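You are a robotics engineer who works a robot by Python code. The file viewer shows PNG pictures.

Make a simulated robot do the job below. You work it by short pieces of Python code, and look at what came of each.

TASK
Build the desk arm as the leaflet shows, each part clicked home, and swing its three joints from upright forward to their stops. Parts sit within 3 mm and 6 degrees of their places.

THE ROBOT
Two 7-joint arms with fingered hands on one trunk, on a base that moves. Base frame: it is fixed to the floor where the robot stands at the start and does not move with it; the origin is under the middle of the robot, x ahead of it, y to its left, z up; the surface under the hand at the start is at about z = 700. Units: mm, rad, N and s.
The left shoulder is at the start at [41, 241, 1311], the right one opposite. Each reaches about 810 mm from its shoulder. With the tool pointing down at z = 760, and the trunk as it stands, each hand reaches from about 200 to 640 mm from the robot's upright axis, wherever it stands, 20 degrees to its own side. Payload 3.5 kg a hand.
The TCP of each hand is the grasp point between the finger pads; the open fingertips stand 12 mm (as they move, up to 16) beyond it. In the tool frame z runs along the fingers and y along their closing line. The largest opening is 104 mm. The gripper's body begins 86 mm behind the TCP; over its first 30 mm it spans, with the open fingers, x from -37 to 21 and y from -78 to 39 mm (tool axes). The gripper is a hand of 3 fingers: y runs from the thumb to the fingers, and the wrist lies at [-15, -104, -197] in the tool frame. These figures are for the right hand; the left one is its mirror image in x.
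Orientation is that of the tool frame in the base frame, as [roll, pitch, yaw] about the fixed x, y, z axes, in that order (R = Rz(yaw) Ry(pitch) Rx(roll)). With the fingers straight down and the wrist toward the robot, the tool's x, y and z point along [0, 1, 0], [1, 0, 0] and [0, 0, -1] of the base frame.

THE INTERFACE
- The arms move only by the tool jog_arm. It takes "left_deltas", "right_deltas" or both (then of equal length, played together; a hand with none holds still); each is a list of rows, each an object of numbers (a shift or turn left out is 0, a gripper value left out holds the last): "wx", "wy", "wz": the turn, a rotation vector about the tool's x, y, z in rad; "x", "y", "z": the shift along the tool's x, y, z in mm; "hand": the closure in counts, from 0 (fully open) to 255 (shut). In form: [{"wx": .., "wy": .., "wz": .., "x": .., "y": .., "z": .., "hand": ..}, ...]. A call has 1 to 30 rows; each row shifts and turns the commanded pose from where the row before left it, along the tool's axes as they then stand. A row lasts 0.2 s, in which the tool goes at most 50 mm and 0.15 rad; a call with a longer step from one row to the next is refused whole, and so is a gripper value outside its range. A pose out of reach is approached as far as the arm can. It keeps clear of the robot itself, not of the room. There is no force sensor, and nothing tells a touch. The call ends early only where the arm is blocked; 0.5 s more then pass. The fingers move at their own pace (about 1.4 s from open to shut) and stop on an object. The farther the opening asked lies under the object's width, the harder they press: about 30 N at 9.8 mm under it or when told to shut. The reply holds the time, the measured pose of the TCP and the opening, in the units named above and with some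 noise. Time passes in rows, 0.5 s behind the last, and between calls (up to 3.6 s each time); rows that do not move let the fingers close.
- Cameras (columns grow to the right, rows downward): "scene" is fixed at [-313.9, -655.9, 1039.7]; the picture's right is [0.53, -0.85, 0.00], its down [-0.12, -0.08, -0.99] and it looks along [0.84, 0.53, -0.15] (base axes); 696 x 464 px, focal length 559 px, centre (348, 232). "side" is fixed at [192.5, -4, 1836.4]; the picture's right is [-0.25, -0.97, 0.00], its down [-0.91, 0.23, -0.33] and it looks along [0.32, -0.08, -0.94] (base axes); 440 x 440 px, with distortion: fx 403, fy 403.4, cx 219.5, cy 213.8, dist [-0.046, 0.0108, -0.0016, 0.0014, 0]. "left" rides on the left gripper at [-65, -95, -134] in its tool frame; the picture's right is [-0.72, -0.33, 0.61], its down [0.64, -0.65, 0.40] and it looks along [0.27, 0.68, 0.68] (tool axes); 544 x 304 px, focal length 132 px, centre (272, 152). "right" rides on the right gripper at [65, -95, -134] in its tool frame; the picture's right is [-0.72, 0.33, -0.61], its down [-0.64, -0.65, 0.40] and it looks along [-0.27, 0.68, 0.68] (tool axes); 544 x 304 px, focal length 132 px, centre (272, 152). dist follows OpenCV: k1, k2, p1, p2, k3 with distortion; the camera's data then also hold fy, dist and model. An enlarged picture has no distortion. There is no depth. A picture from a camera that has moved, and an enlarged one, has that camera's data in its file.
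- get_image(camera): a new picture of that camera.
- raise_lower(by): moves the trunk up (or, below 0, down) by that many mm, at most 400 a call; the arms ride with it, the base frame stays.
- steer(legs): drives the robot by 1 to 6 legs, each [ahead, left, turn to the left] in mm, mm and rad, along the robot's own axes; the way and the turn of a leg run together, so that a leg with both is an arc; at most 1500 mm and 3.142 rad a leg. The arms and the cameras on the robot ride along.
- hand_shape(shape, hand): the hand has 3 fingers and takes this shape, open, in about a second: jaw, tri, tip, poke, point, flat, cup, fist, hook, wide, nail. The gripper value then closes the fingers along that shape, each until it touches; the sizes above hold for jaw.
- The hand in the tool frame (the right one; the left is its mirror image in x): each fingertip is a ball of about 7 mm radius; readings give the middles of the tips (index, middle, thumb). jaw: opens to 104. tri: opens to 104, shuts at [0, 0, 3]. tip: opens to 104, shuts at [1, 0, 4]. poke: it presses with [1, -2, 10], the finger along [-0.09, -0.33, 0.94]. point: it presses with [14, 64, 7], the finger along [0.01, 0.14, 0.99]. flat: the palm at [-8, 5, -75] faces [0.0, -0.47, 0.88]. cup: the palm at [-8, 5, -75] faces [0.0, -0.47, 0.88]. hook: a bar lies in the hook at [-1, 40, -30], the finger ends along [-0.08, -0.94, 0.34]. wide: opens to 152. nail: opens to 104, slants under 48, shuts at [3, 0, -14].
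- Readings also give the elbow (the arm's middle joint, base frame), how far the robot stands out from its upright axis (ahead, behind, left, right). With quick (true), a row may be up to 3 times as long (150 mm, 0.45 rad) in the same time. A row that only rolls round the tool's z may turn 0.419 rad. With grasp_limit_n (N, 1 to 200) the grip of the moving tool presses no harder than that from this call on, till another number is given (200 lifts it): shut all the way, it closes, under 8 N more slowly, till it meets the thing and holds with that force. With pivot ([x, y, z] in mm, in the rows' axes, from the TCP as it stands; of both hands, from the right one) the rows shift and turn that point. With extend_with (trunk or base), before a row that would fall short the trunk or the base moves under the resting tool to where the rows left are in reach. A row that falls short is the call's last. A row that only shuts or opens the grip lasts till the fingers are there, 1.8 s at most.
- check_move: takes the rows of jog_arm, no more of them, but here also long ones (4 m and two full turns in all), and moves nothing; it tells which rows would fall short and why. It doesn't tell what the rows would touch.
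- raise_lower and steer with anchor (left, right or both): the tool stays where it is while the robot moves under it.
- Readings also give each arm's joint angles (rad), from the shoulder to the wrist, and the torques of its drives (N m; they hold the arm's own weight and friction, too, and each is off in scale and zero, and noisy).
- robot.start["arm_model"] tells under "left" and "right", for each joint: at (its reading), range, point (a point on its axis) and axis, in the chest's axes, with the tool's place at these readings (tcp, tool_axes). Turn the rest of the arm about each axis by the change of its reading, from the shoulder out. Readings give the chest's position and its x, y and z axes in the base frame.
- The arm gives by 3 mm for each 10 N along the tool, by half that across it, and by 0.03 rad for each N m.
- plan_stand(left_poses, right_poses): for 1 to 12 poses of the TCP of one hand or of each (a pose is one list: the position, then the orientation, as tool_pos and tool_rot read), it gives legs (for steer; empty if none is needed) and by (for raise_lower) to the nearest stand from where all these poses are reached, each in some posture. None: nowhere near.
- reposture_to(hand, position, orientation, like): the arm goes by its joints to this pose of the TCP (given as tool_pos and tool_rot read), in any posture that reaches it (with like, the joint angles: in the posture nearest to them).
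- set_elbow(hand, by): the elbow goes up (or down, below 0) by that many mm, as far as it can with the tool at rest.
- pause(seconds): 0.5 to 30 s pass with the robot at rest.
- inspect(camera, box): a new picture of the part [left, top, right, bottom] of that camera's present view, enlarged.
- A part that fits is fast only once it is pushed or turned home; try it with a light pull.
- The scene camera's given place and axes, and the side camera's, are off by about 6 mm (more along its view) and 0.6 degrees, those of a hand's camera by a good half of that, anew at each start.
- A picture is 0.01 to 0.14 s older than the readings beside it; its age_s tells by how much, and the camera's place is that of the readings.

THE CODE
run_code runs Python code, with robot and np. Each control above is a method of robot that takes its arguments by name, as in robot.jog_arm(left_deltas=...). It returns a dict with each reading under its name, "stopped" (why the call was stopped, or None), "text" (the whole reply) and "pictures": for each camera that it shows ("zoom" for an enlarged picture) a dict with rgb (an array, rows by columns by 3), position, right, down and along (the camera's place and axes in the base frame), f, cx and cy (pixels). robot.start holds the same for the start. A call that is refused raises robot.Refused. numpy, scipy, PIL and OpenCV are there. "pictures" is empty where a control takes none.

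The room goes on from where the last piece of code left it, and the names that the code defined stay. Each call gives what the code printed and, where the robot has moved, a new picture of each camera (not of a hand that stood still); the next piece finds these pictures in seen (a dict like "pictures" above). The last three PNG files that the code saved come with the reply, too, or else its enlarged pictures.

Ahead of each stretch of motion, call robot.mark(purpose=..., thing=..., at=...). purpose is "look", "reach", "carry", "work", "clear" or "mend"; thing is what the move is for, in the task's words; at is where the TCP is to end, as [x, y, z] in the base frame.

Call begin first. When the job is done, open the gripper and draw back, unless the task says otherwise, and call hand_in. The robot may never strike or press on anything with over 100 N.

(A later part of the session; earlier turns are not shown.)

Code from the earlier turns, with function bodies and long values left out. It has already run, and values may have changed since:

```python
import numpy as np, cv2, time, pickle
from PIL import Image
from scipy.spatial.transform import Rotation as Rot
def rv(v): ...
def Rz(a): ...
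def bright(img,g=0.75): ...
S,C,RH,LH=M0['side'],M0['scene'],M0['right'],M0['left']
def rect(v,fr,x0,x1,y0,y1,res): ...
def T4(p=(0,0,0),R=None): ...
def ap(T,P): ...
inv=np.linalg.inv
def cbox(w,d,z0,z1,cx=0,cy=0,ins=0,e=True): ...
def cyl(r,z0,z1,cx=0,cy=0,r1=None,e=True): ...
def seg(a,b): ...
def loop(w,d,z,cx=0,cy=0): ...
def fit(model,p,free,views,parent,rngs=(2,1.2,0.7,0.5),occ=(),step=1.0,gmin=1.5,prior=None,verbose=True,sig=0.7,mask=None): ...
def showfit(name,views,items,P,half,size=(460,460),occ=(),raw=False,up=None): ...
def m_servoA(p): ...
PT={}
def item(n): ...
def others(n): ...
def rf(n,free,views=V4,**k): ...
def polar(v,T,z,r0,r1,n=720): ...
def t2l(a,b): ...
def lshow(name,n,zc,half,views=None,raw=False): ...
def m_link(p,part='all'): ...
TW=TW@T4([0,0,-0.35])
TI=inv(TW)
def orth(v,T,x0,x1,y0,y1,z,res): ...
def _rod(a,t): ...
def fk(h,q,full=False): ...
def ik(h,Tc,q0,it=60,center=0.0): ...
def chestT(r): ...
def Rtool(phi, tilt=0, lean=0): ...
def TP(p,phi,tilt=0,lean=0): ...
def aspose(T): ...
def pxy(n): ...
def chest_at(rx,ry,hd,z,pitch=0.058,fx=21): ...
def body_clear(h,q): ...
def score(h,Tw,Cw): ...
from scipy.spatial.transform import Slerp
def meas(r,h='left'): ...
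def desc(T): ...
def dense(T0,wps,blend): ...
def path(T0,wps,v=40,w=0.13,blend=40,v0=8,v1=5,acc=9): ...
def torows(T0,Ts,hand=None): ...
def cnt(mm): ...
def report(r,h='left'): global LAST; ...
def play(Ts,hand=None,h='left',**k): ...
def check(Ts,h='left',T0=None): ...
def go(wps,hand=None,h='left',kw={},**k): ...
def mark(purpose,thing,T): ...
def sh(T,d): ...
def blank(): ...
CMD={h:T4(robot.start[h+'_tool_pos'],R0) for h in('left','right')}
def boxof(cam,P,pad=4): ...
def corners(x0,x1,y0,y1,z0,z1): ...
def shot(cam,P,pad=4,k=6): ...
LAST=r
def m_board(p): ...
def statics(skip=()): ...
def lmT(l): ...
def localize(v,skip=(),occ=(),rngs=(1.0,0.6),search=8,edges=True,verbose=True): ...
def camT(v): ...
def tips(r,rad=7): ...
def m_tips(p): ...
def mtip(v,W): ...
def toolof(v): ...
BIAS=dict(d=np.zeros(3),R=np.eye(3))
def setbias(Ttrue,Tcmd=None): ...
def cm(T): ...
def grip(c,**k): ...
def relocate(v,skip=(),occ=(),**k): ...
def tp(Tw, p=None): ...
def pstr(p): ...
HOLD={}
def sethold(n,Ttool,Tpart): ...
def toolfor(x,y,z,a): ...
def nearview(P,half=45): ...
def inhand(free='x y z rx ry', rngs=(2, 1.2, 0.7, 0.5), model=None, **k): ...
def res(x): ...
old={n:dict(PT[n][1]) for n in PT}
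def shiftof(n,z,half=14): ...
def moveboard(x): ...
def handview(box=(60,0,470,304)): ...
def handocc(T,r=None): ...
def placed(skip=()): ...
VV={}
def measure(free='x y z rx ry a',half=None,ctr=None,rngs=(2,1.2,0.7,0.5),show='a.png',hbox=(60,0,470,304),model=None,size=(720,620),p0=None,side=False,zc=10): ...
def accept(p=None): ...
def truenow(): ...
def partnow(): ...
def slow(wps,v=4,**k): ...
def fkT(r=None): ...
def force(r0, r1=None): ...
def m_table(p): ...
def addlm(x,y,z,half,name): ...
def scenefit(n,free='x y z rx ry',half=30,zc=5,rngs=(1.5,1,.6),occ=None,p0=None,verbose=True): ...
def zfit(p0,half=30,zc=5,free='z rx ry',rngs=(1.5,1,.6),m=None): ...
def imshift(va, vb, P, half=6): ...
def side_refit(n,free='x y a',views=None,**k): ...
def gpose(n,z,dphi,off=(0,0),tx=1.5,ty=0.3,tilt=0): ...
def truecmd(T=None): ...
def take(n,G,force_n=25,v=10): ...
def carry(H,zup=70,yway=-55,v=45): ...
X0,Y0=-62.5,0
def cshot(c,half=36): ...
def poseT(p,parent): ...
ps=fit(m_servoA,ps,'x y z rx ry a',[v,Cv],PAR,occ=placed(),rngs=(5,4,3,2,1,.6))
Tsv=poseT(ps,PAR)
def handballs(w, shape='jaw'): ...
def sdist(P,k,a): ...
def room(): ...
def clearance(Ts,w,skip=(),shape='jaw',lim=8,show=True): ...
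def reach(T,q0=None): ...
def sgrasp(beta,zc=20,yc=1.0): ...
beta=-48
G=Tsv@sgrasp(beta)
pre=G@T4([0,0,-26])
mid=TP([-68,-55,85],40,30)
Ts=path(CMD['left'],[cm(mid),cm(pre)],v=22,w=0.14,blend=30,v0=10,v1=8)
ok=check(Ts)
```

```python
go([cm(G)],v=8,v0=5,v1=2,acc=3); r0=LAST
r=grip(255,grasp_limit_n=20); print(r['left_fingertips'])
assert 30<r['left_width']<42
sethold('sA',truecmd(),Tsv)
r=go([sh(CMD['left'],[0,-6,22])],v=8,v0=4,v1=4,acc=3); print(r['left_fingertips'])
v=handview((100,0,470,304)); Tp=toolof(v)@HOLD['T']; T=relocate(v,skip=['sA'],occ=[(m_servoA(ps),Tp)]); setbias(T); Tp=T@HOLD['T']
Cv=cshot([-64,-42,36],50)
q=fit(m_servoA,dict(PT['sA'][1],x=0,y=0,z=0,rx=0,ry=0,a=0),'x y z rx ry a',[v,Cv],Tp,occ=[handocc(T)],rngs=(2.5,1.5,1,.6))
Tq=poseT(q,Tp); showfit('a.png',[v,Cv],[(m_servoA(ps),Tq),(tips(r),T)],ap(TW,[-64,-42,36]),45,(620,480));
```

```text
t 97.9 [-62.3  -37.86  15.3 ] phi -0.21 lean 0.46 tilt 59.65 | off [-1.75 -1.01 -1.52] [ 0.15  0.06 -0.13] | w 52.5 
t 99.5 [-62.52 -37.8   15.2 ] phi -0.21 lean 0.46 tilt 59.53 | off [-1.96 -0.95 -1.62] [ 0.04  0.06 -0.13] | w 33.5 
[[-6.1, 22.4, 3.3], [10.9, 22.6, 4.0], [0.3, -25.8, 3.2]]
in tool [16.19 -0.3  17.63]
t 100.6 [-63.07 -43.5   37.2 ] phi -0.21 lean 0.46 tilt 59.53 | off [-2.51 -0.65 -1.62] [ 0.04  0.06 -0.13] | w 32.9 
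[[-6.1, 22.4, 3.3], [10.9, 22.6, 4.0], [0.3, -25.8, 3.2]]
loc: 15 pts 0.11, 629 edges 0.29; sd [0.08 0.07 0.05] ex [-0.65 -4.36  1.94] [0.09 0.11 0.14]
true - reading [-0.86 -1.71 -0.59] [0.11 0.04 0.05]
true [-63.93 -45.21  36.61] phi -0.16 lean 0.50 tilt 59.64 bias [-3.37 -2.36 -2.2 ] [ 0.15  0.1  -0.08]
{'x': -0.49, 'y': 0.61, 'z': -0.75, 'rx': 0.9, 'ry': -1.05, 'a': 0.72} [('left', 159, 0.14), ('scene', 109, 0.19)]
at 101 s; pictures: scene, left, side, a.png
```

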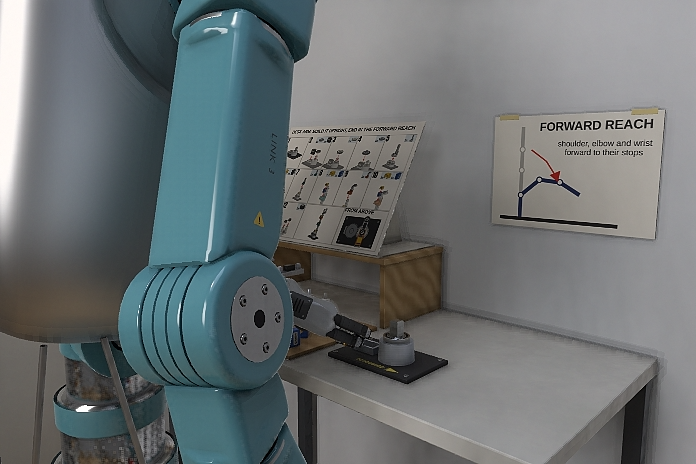

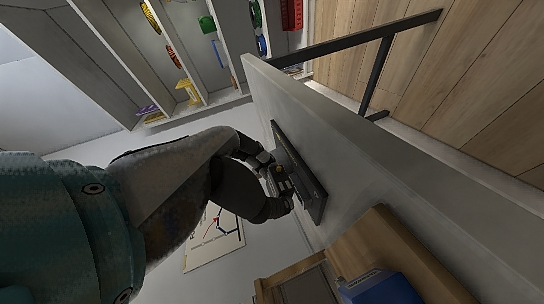

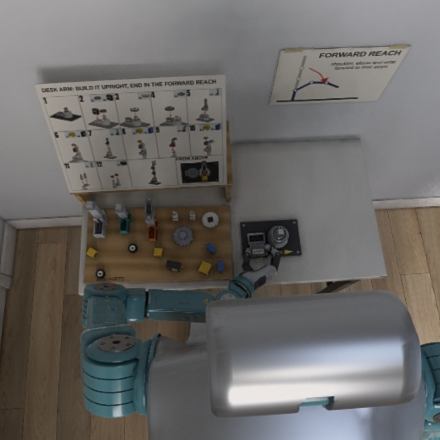

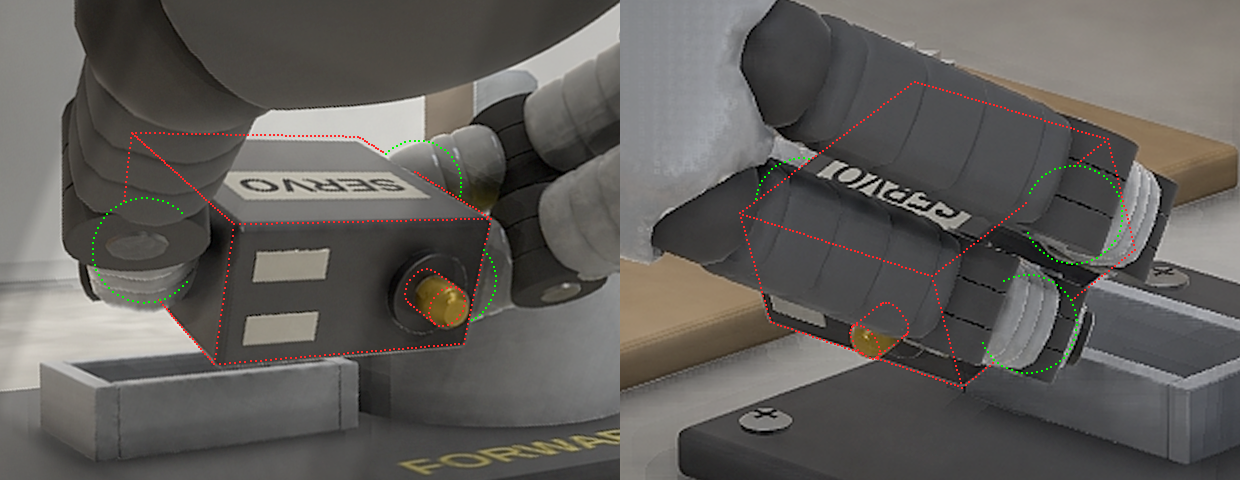

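```python
HOLD['T']=inv(T)@Tq
BIAS['d']=TW[:3,:3]@np.array([-1.5,-2.3,-0.6]); BIAS['R']=np.eye(3)
SX,SY,SA=-402,-70,40
D=toolfor(SX,SY,0,SA); H=sh(D,[0,0,7]); print(desc(D))
c=truecmd(); Rm=Slerp([0,1],Rot.from_matrix([c[:3,:3],D[:3,:3]]))
wps=[T4(ap(TW,[-85,-55,105]),Rm(0.15).as_matrix()),T4(ap(TW,[-340,-75,125]),Rm(0.8).as_matrix()),sh(H,[0,0,40]),H]
Ts=path(CMD['left'],[cm(w) for w in wps],v=36,w=0.14,blend=[50,60,25],v0=8,v1=4)
cl=clearance([truecmd(T) for T in Ts[2:]],40,skip=['sA']); ok=check(Ts); print(len(Ts),ok)
if ok and all(x[0]>3 for x in cl.values()):
    mark('mend','servo: stand it upright on the board',D)
    r=play(Ts); print(r['left_fingertips'],r['left_joint angles'])
    v=handview((60,0,470,304)); Tp=toolof(v)@HOLD['T']; T=relocate(v,skip=['sA'],occ=[(m_servoA(ps),Tp)]); Tp=T@HOLD['T']
    Sv=shot('side',corners(SX-40,SX+40,SY-40,SY+40,0,60))
    p=fit(m_servoA,tp(Tp,PT['sA'][1]),'x y z rx ry a',[v,Sv],TW,occ=[handocc(T)],rngs=(2.5,1.5,1,.6)); VV.update(T=T,p=p)
    showfit('a.png',[v,Sv],[(m_servoA(p),poseT(p,TW)),(tips(r),T)],ap(TW,[SX,SY,25]),45,(620,480));
```

```text
[-402.33  -67.63   24.53] phi 39.27 lean 0.99 tilt -48.90
clear {}
20 True
t 105.1 [-401.47  -65.54   31.4 ] phi 39.06 lean 0.90 tilt -49.00 | off [-0.64 -0.21 -0.73] [-0.02 -0.13 -0.2 ] | w 31.2 
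[[-6.1, 22.4, 3.3], [10.9, 22.6, 4.0], [-1.6, -25.3, 3.1]] [0.782, 1.049, -1.445, 1.096, 2.646, -1.15, -1.18]
loc: 15 pts 0.30, 2306 edges 0.21; sd [0.06 0.07 0.04] ex [ 2.92 -1.93  4.56] [ 0.13 -0.03  0.02]
true - reading [-0.07 -1.08  0.65] [-0.02 -0.14  0.06]
{'x': -401.28, 'y': -70.18, 'z': 7.54, 'rx': -0.61, 'ry': 1.58, 'a': 40.41} [('left', 155, 0.09), ('side', 274, 0.16)]
at 105 s; pictures: scene, left, side, a.png
```

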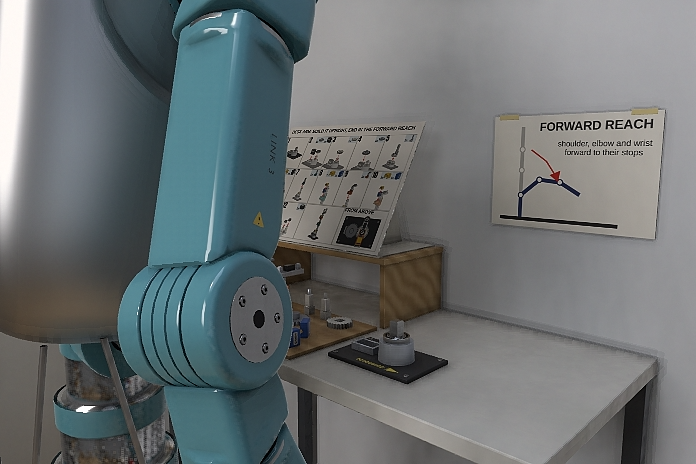

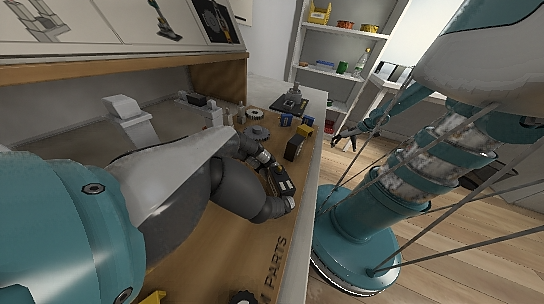

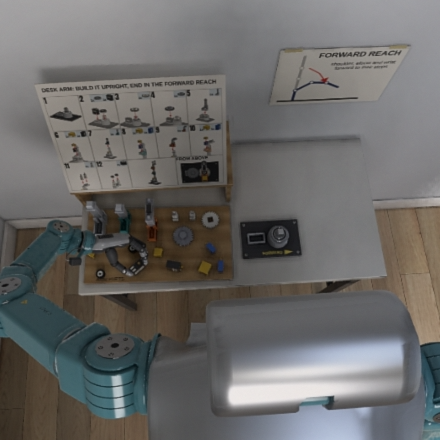

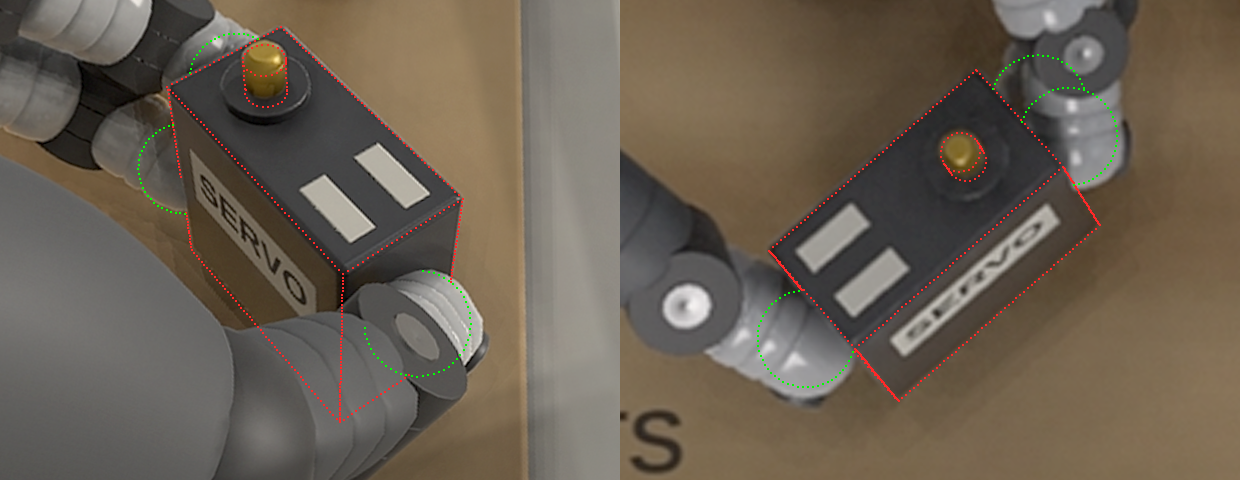

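```python
accept(); r0=LAST
slow([toolfor(SX,SY,3,SA),toolfor(SX,SY,-0.8,SA)],v=3); print(force(r0))
r=grip(cnt(54))
PT['sA'][1].update(x=SX,y=SY,z=0,a=SA,rx=0,ry=0); side_refit('sA',rngs=(2,1.2,.8,.6))
G=gpose('sA',31,90); c=truecmd()
wps=[sh(c@T4([0,0,-22]),[0,0,18]),sh(TP(ap(TI,G[:3,3]),85,-20),[-8,5,55]),sh(G,[0,0,28])]
Ts=path(CMD['left'],[cm(w) for w in wps],v=20,w=0.14,blend=20,v0=6,v1=8)
cl=clearance([truecmd(T) for T in Ts[1:]],54,lim=4); ok=check(Ts); print(len(Ts),ok)
if ok and all(x[0]>1 for x in cl.values()):
    mark('mend','servo: take it across its sides',G)
    r=play(Ts,hand={len(Ts)-4:cnt(36)}); print(r['left_joint angles'])
    v=handview((130,0,470,304)); T=relocate(v); setbias(T); rf('sA','x y a',views=[v],rngs=(1,.6))
    showfit('a.png',[v],[item('sA'),(tips(LAST),T)],ap(item('sA')[1],[0,0,35]),50,(500,420));
```

```text
moved in hand [-0.89 -0.78  0.02] [0.76 1.78 0.55]
true [-401.54  -66.63   32.05] phi 39.12 lean 0.81 tilt -49.10 bias [-0.71 -1.3  -0.08] [-0.04 -0.27 -0.14]
t 106.2 [-403.76  -66.38   23.6 ] phi 38.68 lean -0.37 tilt -49.22 | off [-1.56 -0.98 -0.22] [ 0.07  0.25 -0.17] | w 31.1 
[-0.67 -0.91  0.17]
t 107.6 [-403.82  -66.6    23.3 ] phi 38.68 lean -0.37 tilt -49.22 | off [-1.62 -1.19 -0.52] [ 0.07  0.25 -0.17] | w 53.7 
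sA {'x': -403.07, 'y': -71.17, 'a': 39.32} [('side', 278, 0.18)]
clear {}
16 True
t 112.5 [-402.32  -69.67   57.8 ] phi 129.44 lean -0.38 tilt 0.11 | off [-0.93 -0.98 -1.28] [ 0.18  0.06 -0.02] | w 33.7 
[-0.328, 0.264, -0.073, 2.292, -0.339, -1.438, 0.981]
loc: 4 pts 0.46, 2173 edges 0.30; sd [0.08 0.12 0.05] ex [ 0.43 -0.24  2.2 ] [-0.    0.07 -0.09]
true - reading [-1.38 -0.75  0.15] [ 0.14 -0.1   0.1 ]
true [-403.7   -70.42   57.95] phi 129.53 lean -0.42 tilt -0.05 bias [-2.31 -1.73 -1.13] [ 0.31 -0.04  0.07]
sA {'x': -402.56, 'y': -70.99, 'a': 40.35} [('left', 281, 0.2)]
at 112 s; pictures: scene, left, side, a.png
```

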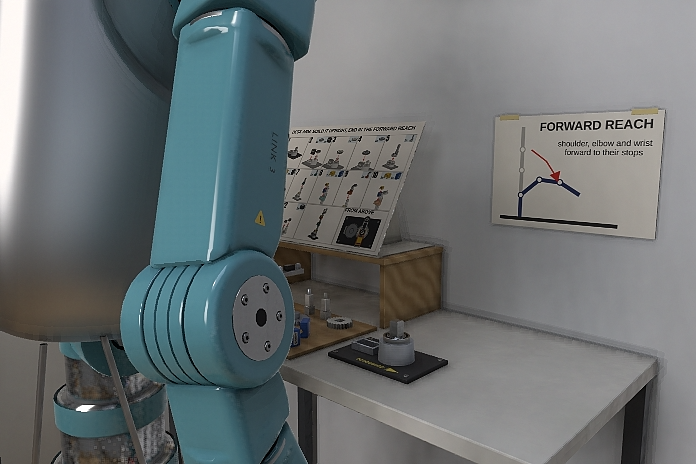

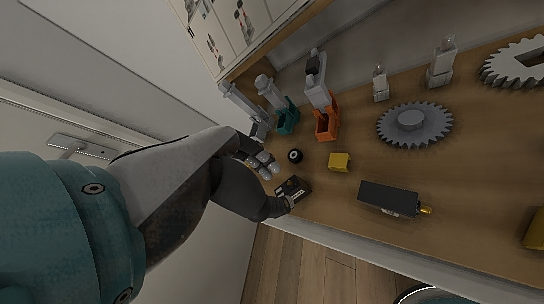

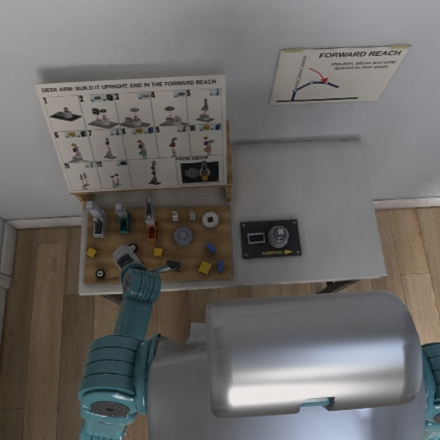

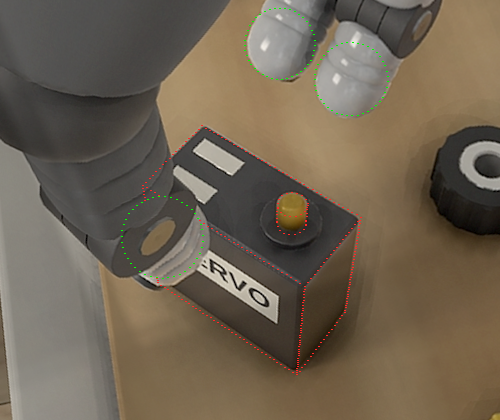

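```python
G=gpose('sA',31,90)
take('sA',G,force_n=20)
BIAS['d']=TW[:3,:3]@np.array([-1.9,-2.3,-0.3]); BIAS['R']=np.eye(3)
H=toolfor(-62.5,0,16,0); print(desc(H))
mark('carry','servo into the base pocket',toolfor(-62.5,0,0.3,0))
carry(H,zup=68,yway=-20)
p=measure(zc=18,hbox=(130,0,470,304),size=(620,540))
```

```text
t 114.5 [-400.25  -68.26   32.1 ] phi 130.35 lean 0.09 tilt 0.11 | off [-0.95 -0.2  -0.03] [ 0.17 -0.01  0.08] | w 35.8 
t 115.8 [-400.36  -68.18   32.  ] phi 130.36 lean 0.09 tilt 0.23 | off [-1.06 -0.12 -0.13] [0.1  0.07 0.08] | w 16.3 
[[-6.1, 12.5, 3.9], [11.1, 14.4, 4.1], [-0.4, -15.8, 2.7]]
in tool [ 1.5 -0.3 31. ]
[-61.    0.3  47. ] phi 90.00 lean 0.00 tilt -0.00
t 119.4 [-58.38   2.68  47.9 ] phi 90.25 lean -0.03 tilt 0.29 | off [0.72 0.08 0.6 ] [0.03 0.29 0.25] | w 14.1 
loc: 9 pts 0.22, 1748 edges 0.27; sd [0.07 0.09 0.06] ex [ 0.54 -0.89  1.91] [ 0.18 -0.1   0.04]
true - reading [-1.65 -2.26 -0.07] [ 0.07  0.02 -0.07]
{'x': -62.14, 'y': -1.41, 'z': 15.78, 'rx': -0.21, 'ry': 1.68, 'a': -0.41} [('left', 199, 0.12), ('scene', 222, 0.11)]
at 119 s; pictures: scene, left, side, a.png
```

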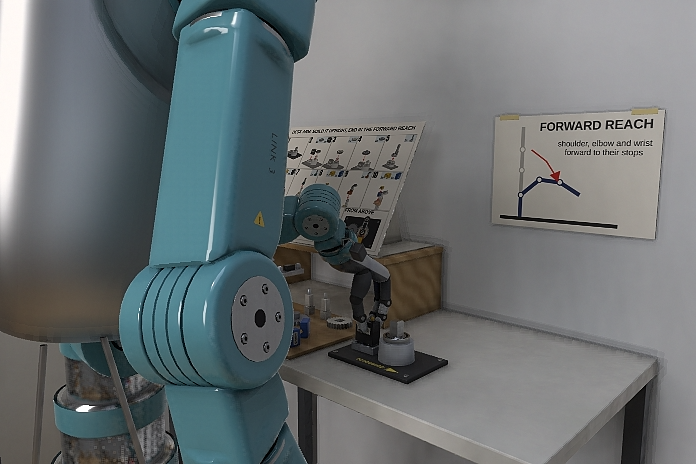

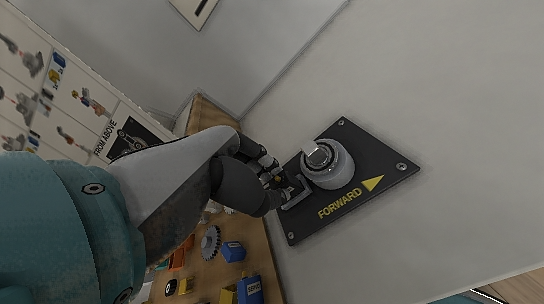

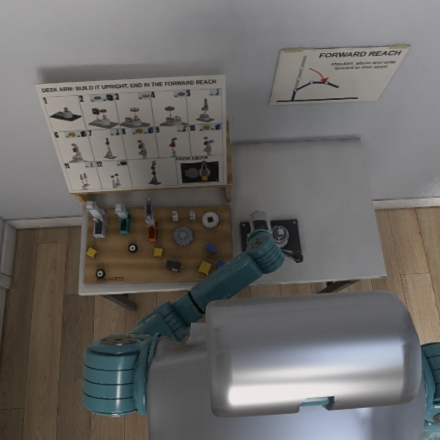

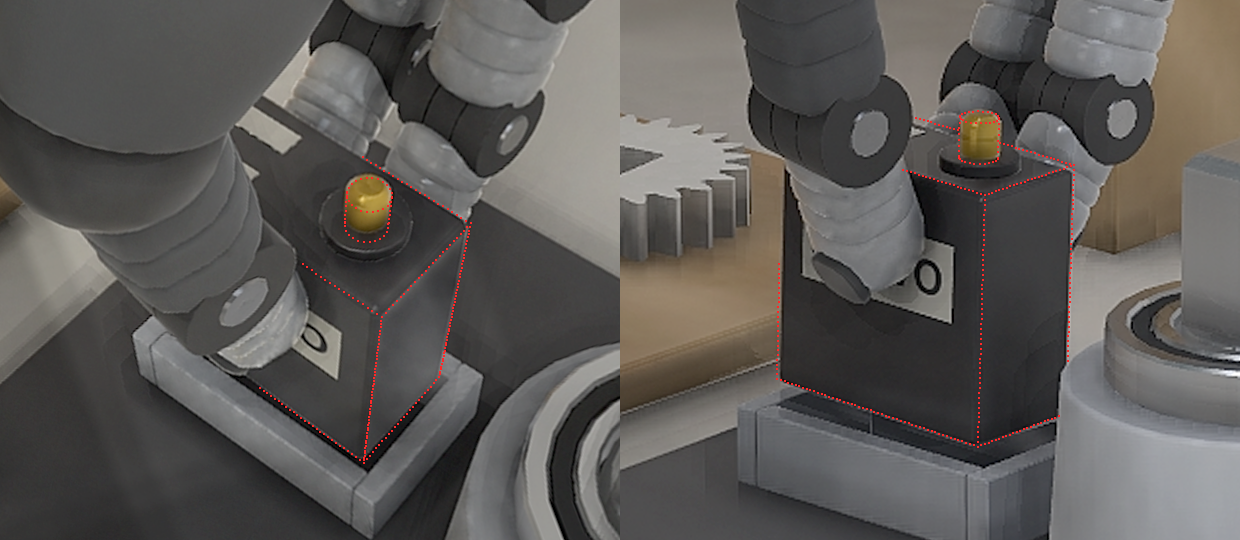

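```python
lib = r'''
def enter(X,Y,A,zm,depth=3.5,tries=4,free='x y z rx ry a',tol=1.3,**mk):
    # zm: height of the part's origin when it meets the mouth. Starts it in; True only if the pictures show it inside.
    global RF
    for k in range(tries):
        accept(); z=VV['p']['z']; RF=LAST
        w=[toolfor(X,Y,max(zm+1.2,min(z,zm+2.0)),A),toolfor(X,Y,zm-depth,A)]
        slow(w,v=2.5,blend=0.8); F=force(RF); print('   F',F)
        p=measure(free,**mk)
        if p['z']<zm-tol: print('IN'); return True
        print('not in: off',round(p['x']-X,2),round(p['y']-Y,2),round(p['a']-A,2))
        return False
'''
open('lib13.py','w').write(lib); exec(lib)
mkA=dict(zc=18,hbox=(130,0,470,304),size=(560,480))
ok=enter(X0,Y0,0,11.8,**mkA)
```

```text
moved in hand [-0.45 -1.58 -1.05] [-0.32  1.38 -0.59]
true [-60.02   0.42  47.83] phi 90.18 lean -0.11 tilt 0.30 bias [-0.92 -2.18  0.53] [0.11 0.3  0.18]
t 120.5 [-60.18   2.54  42.6 ] phi 90.08 lean -0.26 tilt -1.60 | off [ 0.24 -1.37  2.73] [ 0.06  0.08 -0.33] | w 14.6 
   F [-2.7  -1.27 -4.  ]
loc: 10 pts 0.30, 1411 edges 0.29; sd [0.08 0.1  0.07] ex [ 0.58 -1.27  1.22] [ 0.32 -0.11  0.03]
true - reading [-0.43 -1.52  0.84] [ 0.08 -0.05 -0.03]
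{'x': -61.97, 'y': -1.52, 'z': 11.32, 'rx': -1.24, 'ry': 1.59, 'a': -1.44} [('left', 158, 0.12), ('scene', 177, 0.19)]
not in: off 0.53 -1.52 -1.44
at 120 s; pictures: scene, left, side, a.png
```

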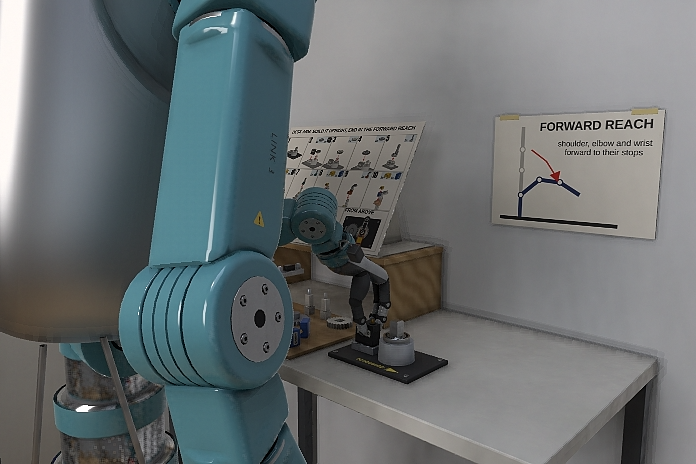

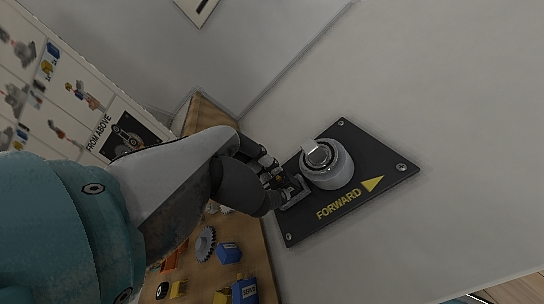

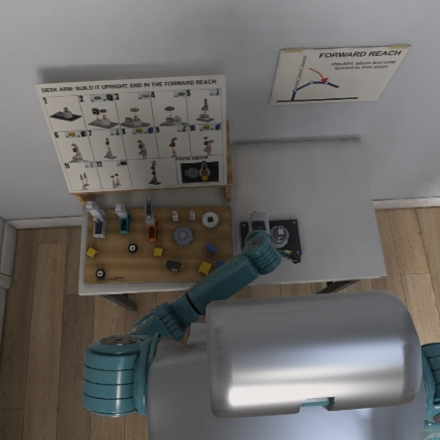

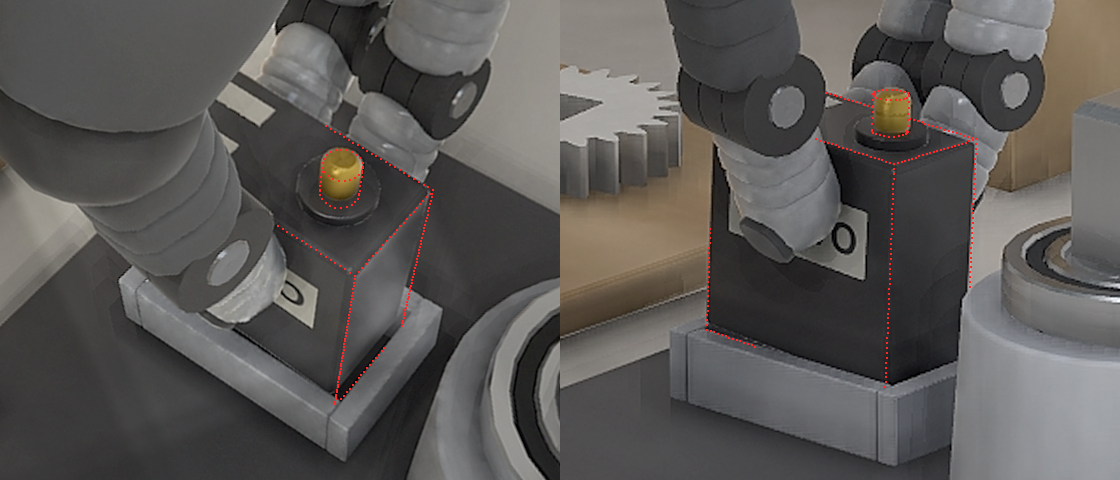

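```python
def nudge(dx=0,dy=0,dz=0,da=0,drx=0,dry=0,about=None,n=2):
    c=CMD['left']; o=(poseT(VV['p'],TW)[:3,3]-BIAS['d']) if about is None else about; Ts=[]
    for k in range(1,n+1):
        R=TW[:3,:3]@rv(np.radians([drx,dry,da])*k/n)@TW[:3,:3].T
        Ts.append(T4(o+R@(c[:3,3]-o)+TW[:3,:3]@np.array([dx,dy,dz])*k/n,R@c[:3,:3]))
    return play(Ts)
nudge(-0.6,2.0,0,1.4,n=3); print(force(RF))
p=measure(**mkA,p0=dict(z=10))
```

```text
t 121.4 [-60.77   4.05  43.6 ] phi 91.46 lean -0.38 tilt -1.95 | off [ 0.32 -1.86  3.73] [ 0.18 -0.26 -0.35] | w 14.6 
[-1.41  4.62 -7.25]
loc: 10 pts 0.15, 1592 edges 0.25; sd [0.07 0.1  0.07] ex [-0.02 -1.41  2.34] [ 0.2  -0.08  0.07]
true - reading [-0.33 -2.14 -0.28] [ 0.14  0.05 -0.01]
{'x': -62.9, 'y': -0.65, 'z': 11.03, 'rx': -1.31, 'ry': 2.36, 'a': 0.33} [('left', 166, 0.12), ('scene', 173, 0.16)]
at 121 s; pictures: scene, side, a.png
```

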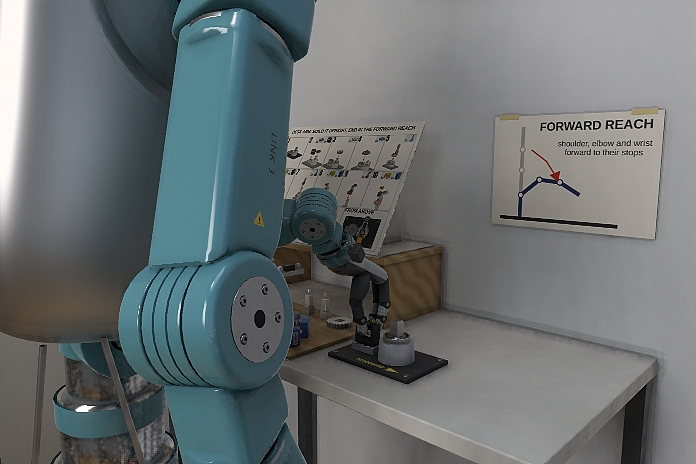

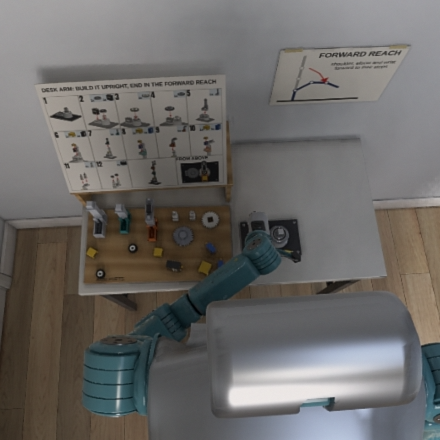

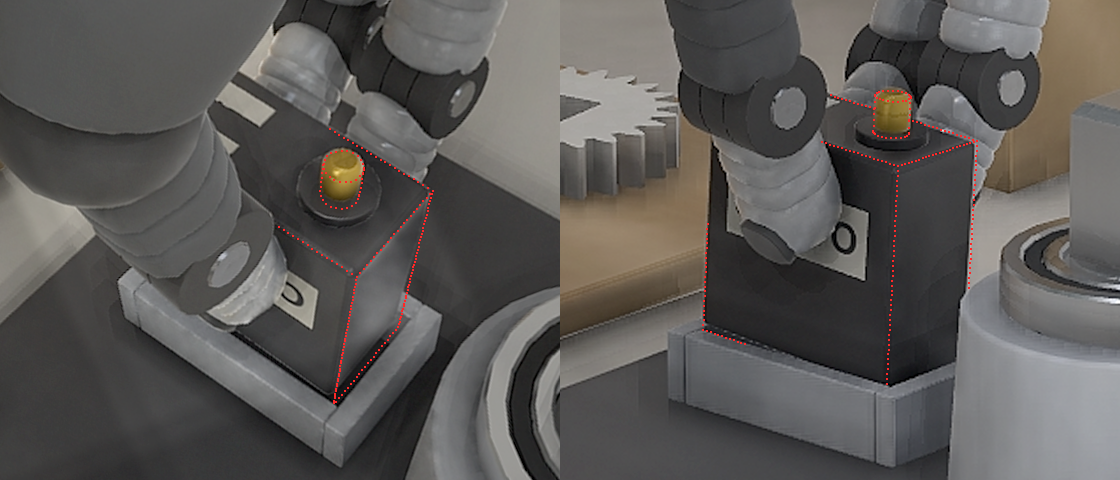

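```python
nudge(1.6,-0.6,0.3,0,n=3); print(force(RF))
p=measure(**mkA,p0=dict(z=9.5),rngs=(3,2,1.2,.7,.5))
```

```text
t 122.0 [-60.26   4.05  43.3 ] phi 91.46 lean -0.38 tilt -1.83 | off [-0.77 -1.27  3.13] [ 0.18 -0.15 -0.35] | w 14.6 
[-0.54  3.67 -7.03]
loc: 10 pts 0.16, 1561 edges 0.25; sd [0.07 0.09 0.06] ex [ 0.12 -1.62  0.78] [ 0.2  -0.03 -0.07]
true - reading [-0.39 -1.89 -0.24] [ 0.1  -0.04 -0.  ]
{'x': -62.12, 'y': -1.48, 'z': 11.08, 'rx': -2.4, 'ry': 2.28, 'a': -0.34} [('left', 152, 0.15), ('scene', 180, 0.26)]
at 122 s; pictures: scene, side, a.png
```

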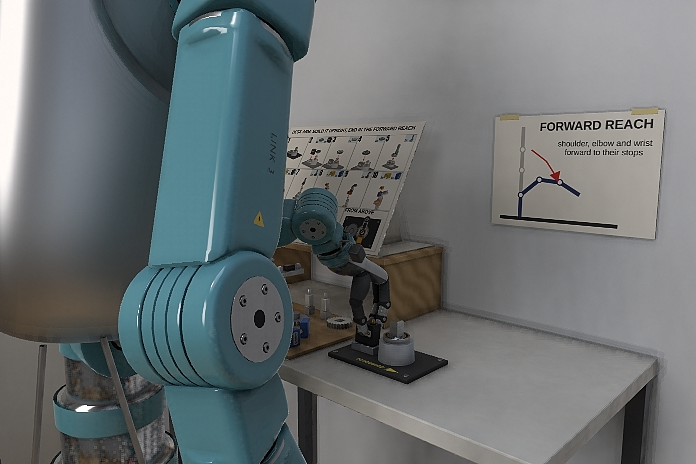

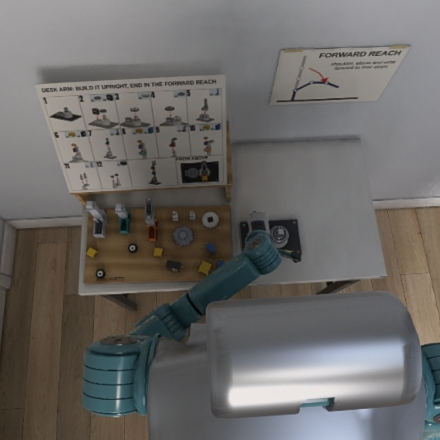

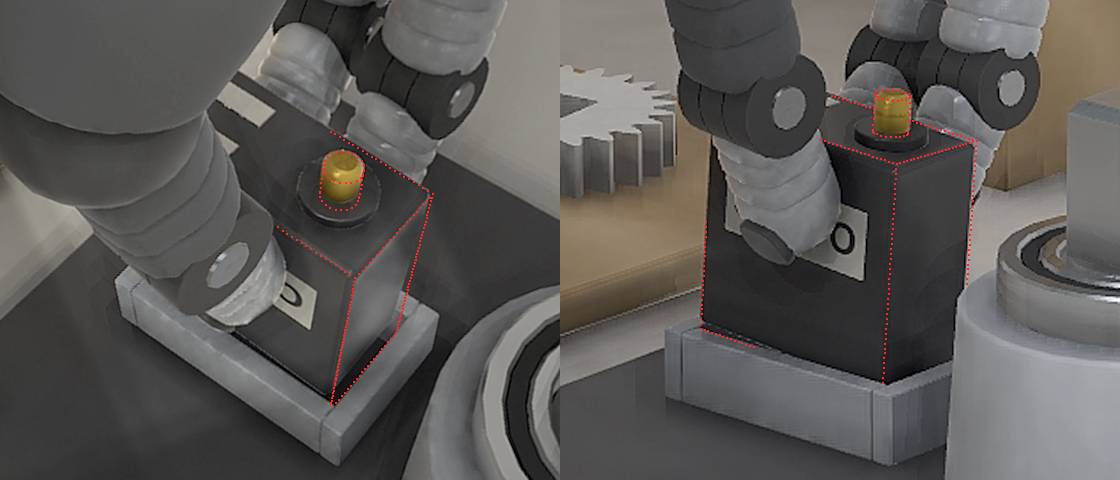

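```python
def m_sA2(p):
    w,d,h=p['w'],p['d'],p['h']; L=[cbox(w,d,0,h,e=False),cyl(p['rs'],h+2,h+p['hs'],cx=p['sx']),cyl(p['rb'],h,h+p['hb'],cx=p['sx'])]
    L+=loop(w,d,h)+[seg((sx*w/2,sy*d/2,p.get('zlo',3)),(sx*w/2,sy*d/2,h)) for sx in(-1,1) for sy in(-1,1)]
    for sy in(-1,1):
        y=sy*10.05; c=[(-p['lx'],y,p['l0']),(p['lx'],y,p['l0']),(p['lx'],y,p['l1']),(-p['lx'],y,p['l1'])]; L+=[seg(c[i],c[(i+1)%4]) for i in range(4)]
    for sy in(-1,1): L+=loop(p['kw'],p['kd'],h+0.3,p['kx'],sy*p['ky'])
    return L
q=dict(old['sA'],w=39.3,d=19.3,h=38,rb=6,hb=2,lx=14,l0=20,l1=31,kw=10,kd=4.5,kx=-12,ky=4.2,sx=10)
q=fit(m_sA2,q,'x y a rb hb lx l0 l1 kw kd kx ky rs hs',[S,C,RH,LH],TW,rngs=(2,1.2,.8,.5),step=.7)
PT['sA'][0]=m_sA2; PT['sA'][1]=dict(q,**{k:PT['sA'][1][k] for k in 'xyza'})
pp=dict(q,**{k:p[k] for k in 'x y z rx ry a'.split()}); pp.update(y=0,x=-62.6,z=11.6,rx=-1)
pp=fit(m_sA2,pp,'x y z rx ry a',VV['vs'],TW,occ=[handocc(VV['T'])]+placed(),rngs=(1.5,1,.7,.5),step=.7); VV['p']=pp
showfit('a.png',VV['vs'],[(m_sA2(pp)+loop(39.3,19.3,0),poseT(pp,TW))],ap(TW,[X0,-2,26]),32,(760,800),occ=placed());
```

```text
{'x': -420.51, 'y': -76.62, 'a': -66.27, 'rb': 5.88, 'hb': 1.89, 'lx': 15.06, 'l0': 21.16, 'l1': 29.36, 'kw': 10.73, 'kd': 4.24, 'kx': -11.59, 'ky': 4.41, 'rs': 2.81, 'hs': 7.47} [('side', 631, 0.25), ('scene', 616, 0.12), ('right', 636, 0.25), ('left', 631, 0.28)]
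{'x': -63.55, 'y': -0.43, 'z': 10.82, 'rx': -1.27, 'ry': 3.69, 'a': 1.1} [('left', 305, 0.11), ('scene', 334, 0.18)]
at 122 s; pictures: a.png
```

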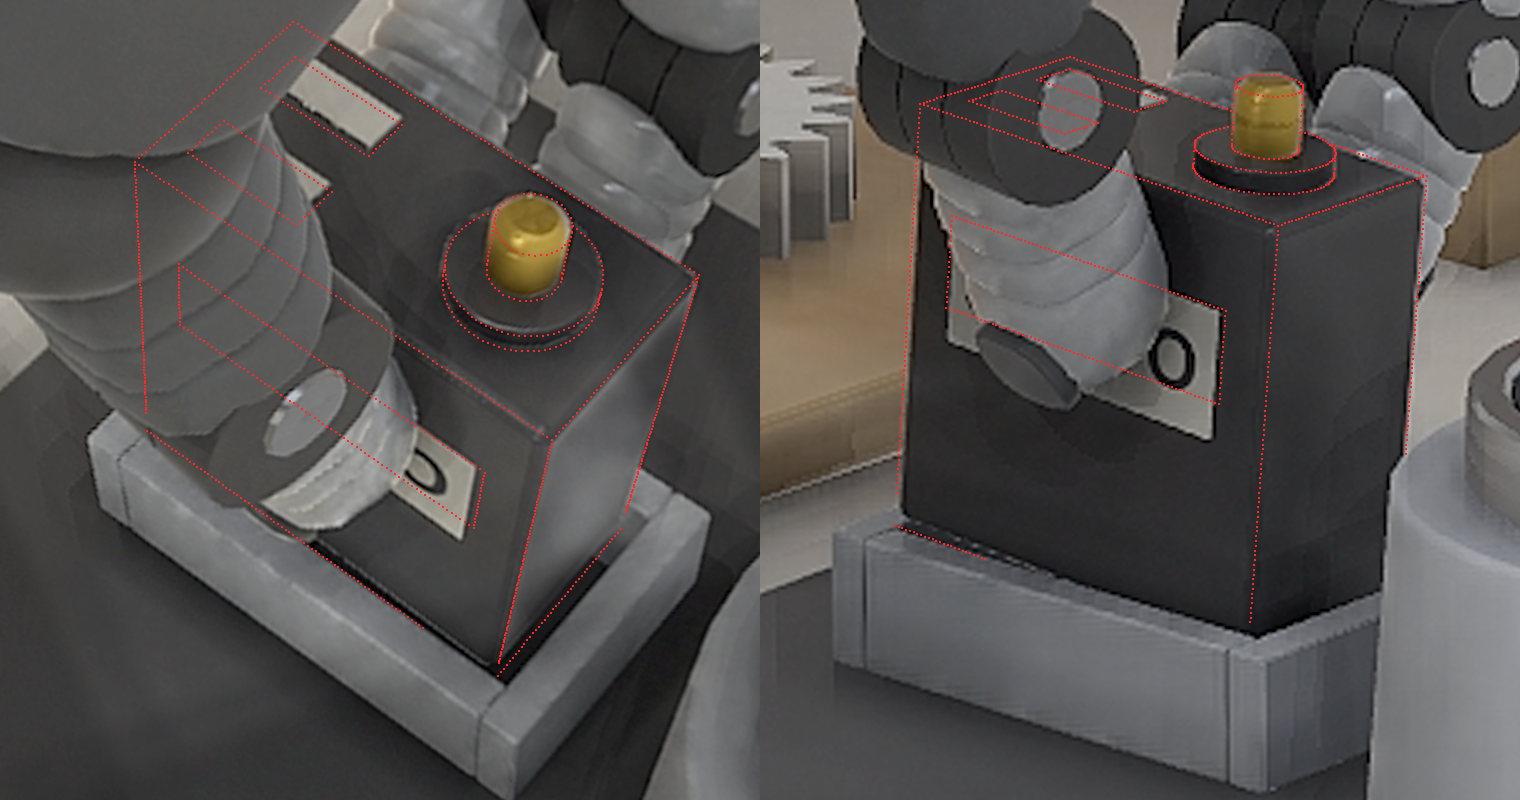

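```python
Ta=poseT(q,TW)
im=np.hstack([bright(rect(v_,(ap(Ta,[0,10.05*s_,0]),Ta[:3,0]*-s_,Ta[:3,2],Ta[:3,1]),-24,24,-4,48,0.1),0.6) for v_,s_ in((C,1),(RH,1))]+[bright(rect(S,(ap(Ta,[0,0,38.2]),Ta[:3,0],Ta[:3,1],Ta[:3,2]),-24,24,-26,26,0.1),0.6)])
im[30::50,::4]=(255,0,0); im[::4,40:480:50]=(255,0,0); im[::4,520:960:50]=(255,0,0); im[::4,1000::50]=(255,0,0); Image.fromarray(im).save('b.png')
q.update(l0=17.5,l1=29,lx=14.4)
q=fit(m_sA2,q,'x y a lx l0 l1',[S,C,RH,LH],TW,rngs=(1.2,.8,.5),step=.7)
PT['sA'][1].update({k:q[k] for k in('lx','l0','l1')})
mark('mend','servo: lift it off the rim and start again',toolfor(X0,Y0,15,0))
nudge(-0.5,-0.5,7.5,-0.5,n=3)
p=measure(**mkA,rngs=(2.5,1.5,1,.7,.5))
```

```text
{'x': -420.5, 'y': -76.61, 'a': -66.25, 'lx': 15.07, 'l0': 17.81, 'l1': 29.37} [('side', 639, 0.24), ('scene', 625, 0.11), ('right', 645, 0.24), ('left', 642, 0.29)]
t 123.0 [-61.68   5.1   48.1 ] phi 91.06 lean -0.26 tilt -1.60 | off [-1.72  0.31  0.43] [ 0.06  0.08 -0.26] | w 15.4 
loc: 9 pts 0.18, 1706 edges 0.27; sd [0.07 0.1  0.06] ex [ 1.25 -1.24  1.34] [ 0.18 -0.07 -0.  ]
true - reading [-0.56 -2.69  0.04] [ 0.15 -0.07 -0.03]
{'x': -62.75, 'y': 1.04, 'z': 15.36, 'rx': 0.47, 'ry': -0.88, 'a': 1.66} [('left', 223, 0.15), ('scene', 266, 0.18)]
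at 123 s; pictures: scene, left, side, b.png, a.png
```

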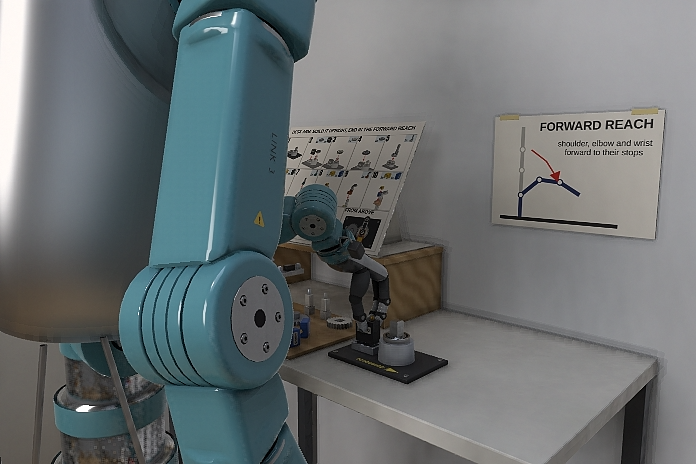

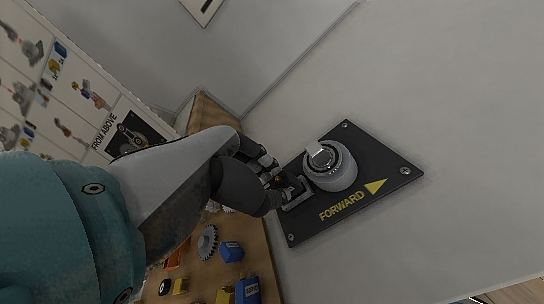

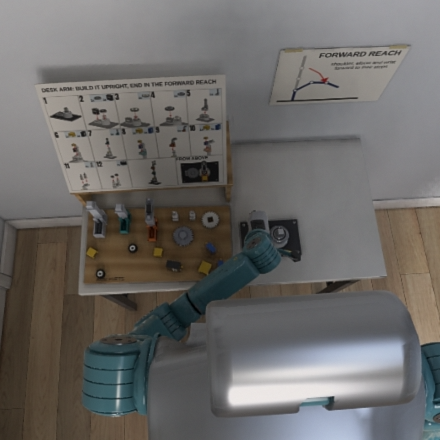

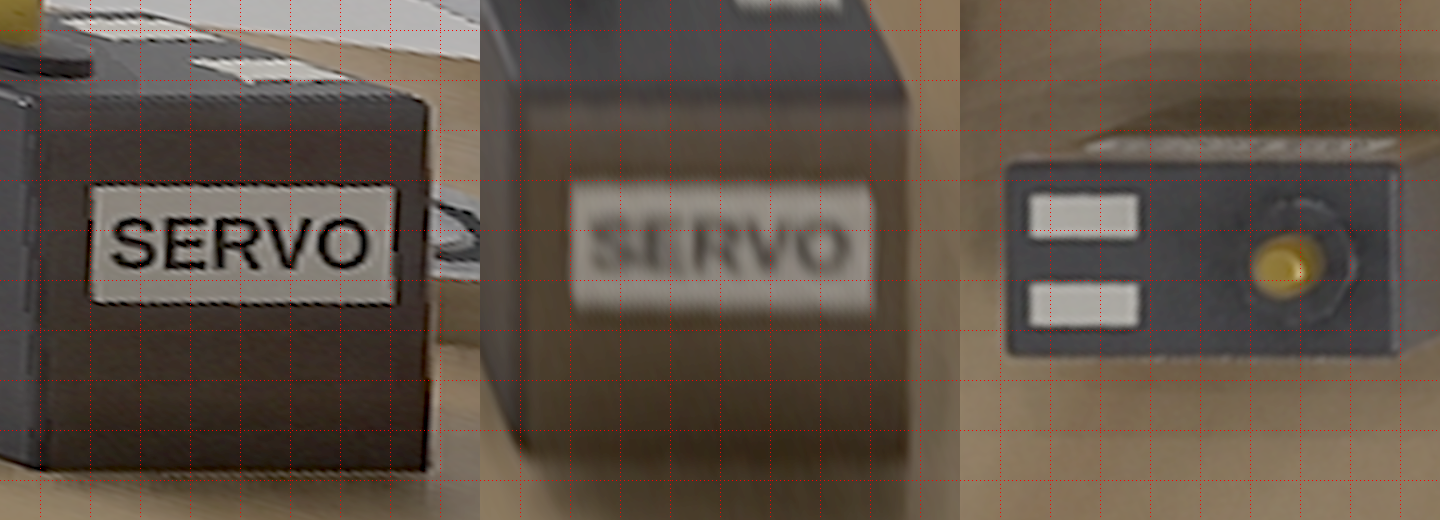

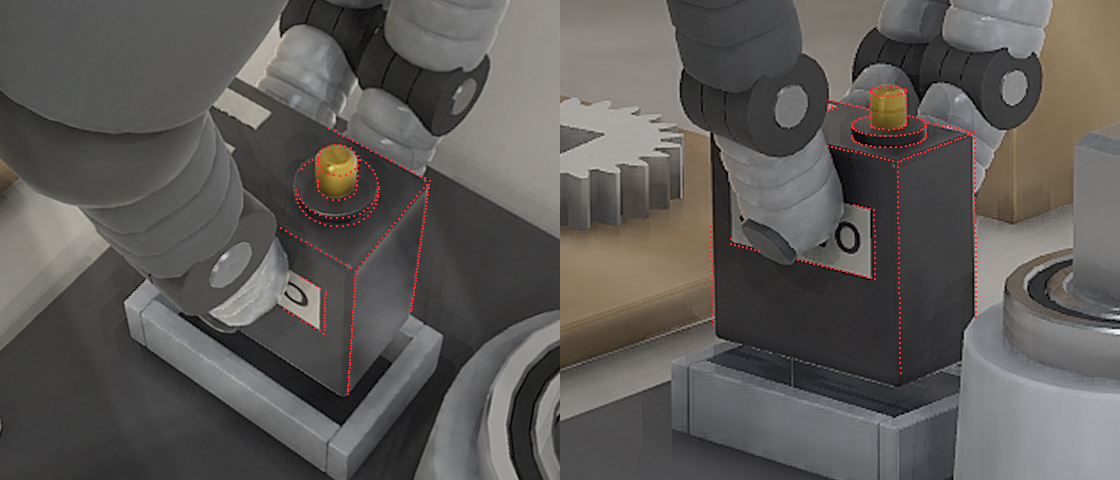

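```python
m_sA3=lambda p: m_sA2(dict(p,zlo=0))+loop(p['w'],p['d'],0)
def refit(m,free='x y z rx ry a',rngs=(1,.7,.5,.4),p0=None):
    p=fit(m,dict(VV['p'],**(p0 or {})),free,VV['vs'],TW,occ=[handocc(VV['T'])]+placed([HOLD['n']]),rngs=rngs,step=.7); VV['p']=p; return p
refit(m_sA3); accept()
slow([toolfor(X0,Y0,13.2,0)],v=1.5)
p=measure(**dict(mkA,show=None),rngs=(1.5,1,.7,.5))
showfit('a.png',VV['vs'],[(m_sA3(p),poseT(p,TW))],ap(TW,[X0,-2,22]),30,(700,640),occ=placed());
```

```text
{'x': -63.1, 'y': 1.48, 'z': 15.81, 'rx': 1.62, 'ry': -0.09, 'a': 1.77} [('left', 383, 0.13), ('scene', 460, 0.22)]
moved in hand [ 0.13  0.75 -0.22] [1.52 0.18 1.34]
true [-62.25   2.41  48.14] phi 91.03 lean -0.41 tilt -1.68 bias [-2.28 -2.38  0.47] [ 0.21  0.01 -0.29]
t 123.8 [-62.5    4.03  44.3 ] phi 89.47 lean 1.47 tilt -1.43 | off [-3.24 -0.16 -0.72] [-0.05  0.14 -0.08] | w 15.4 
loc: 9 pts 0.11, 1691 edges 0.26; sd [0.07 0.1  0.07] ex [ 2.02 -0.83  1.37] [ 0.21 -0.16  0.03]
true - reading [ 0.53 -2.43  1.44] [ 0.25 -0.13  0.03]
{'x': -62.67, 'y': -0.52, 'z': 12.99, 'rx': -1.63, 'ry': -0.93, 'a': -2.1} [('left', 196, 0.14), ('scene', 266, 0.13)]
at 124 s; pictures: scene, side, a.png
```

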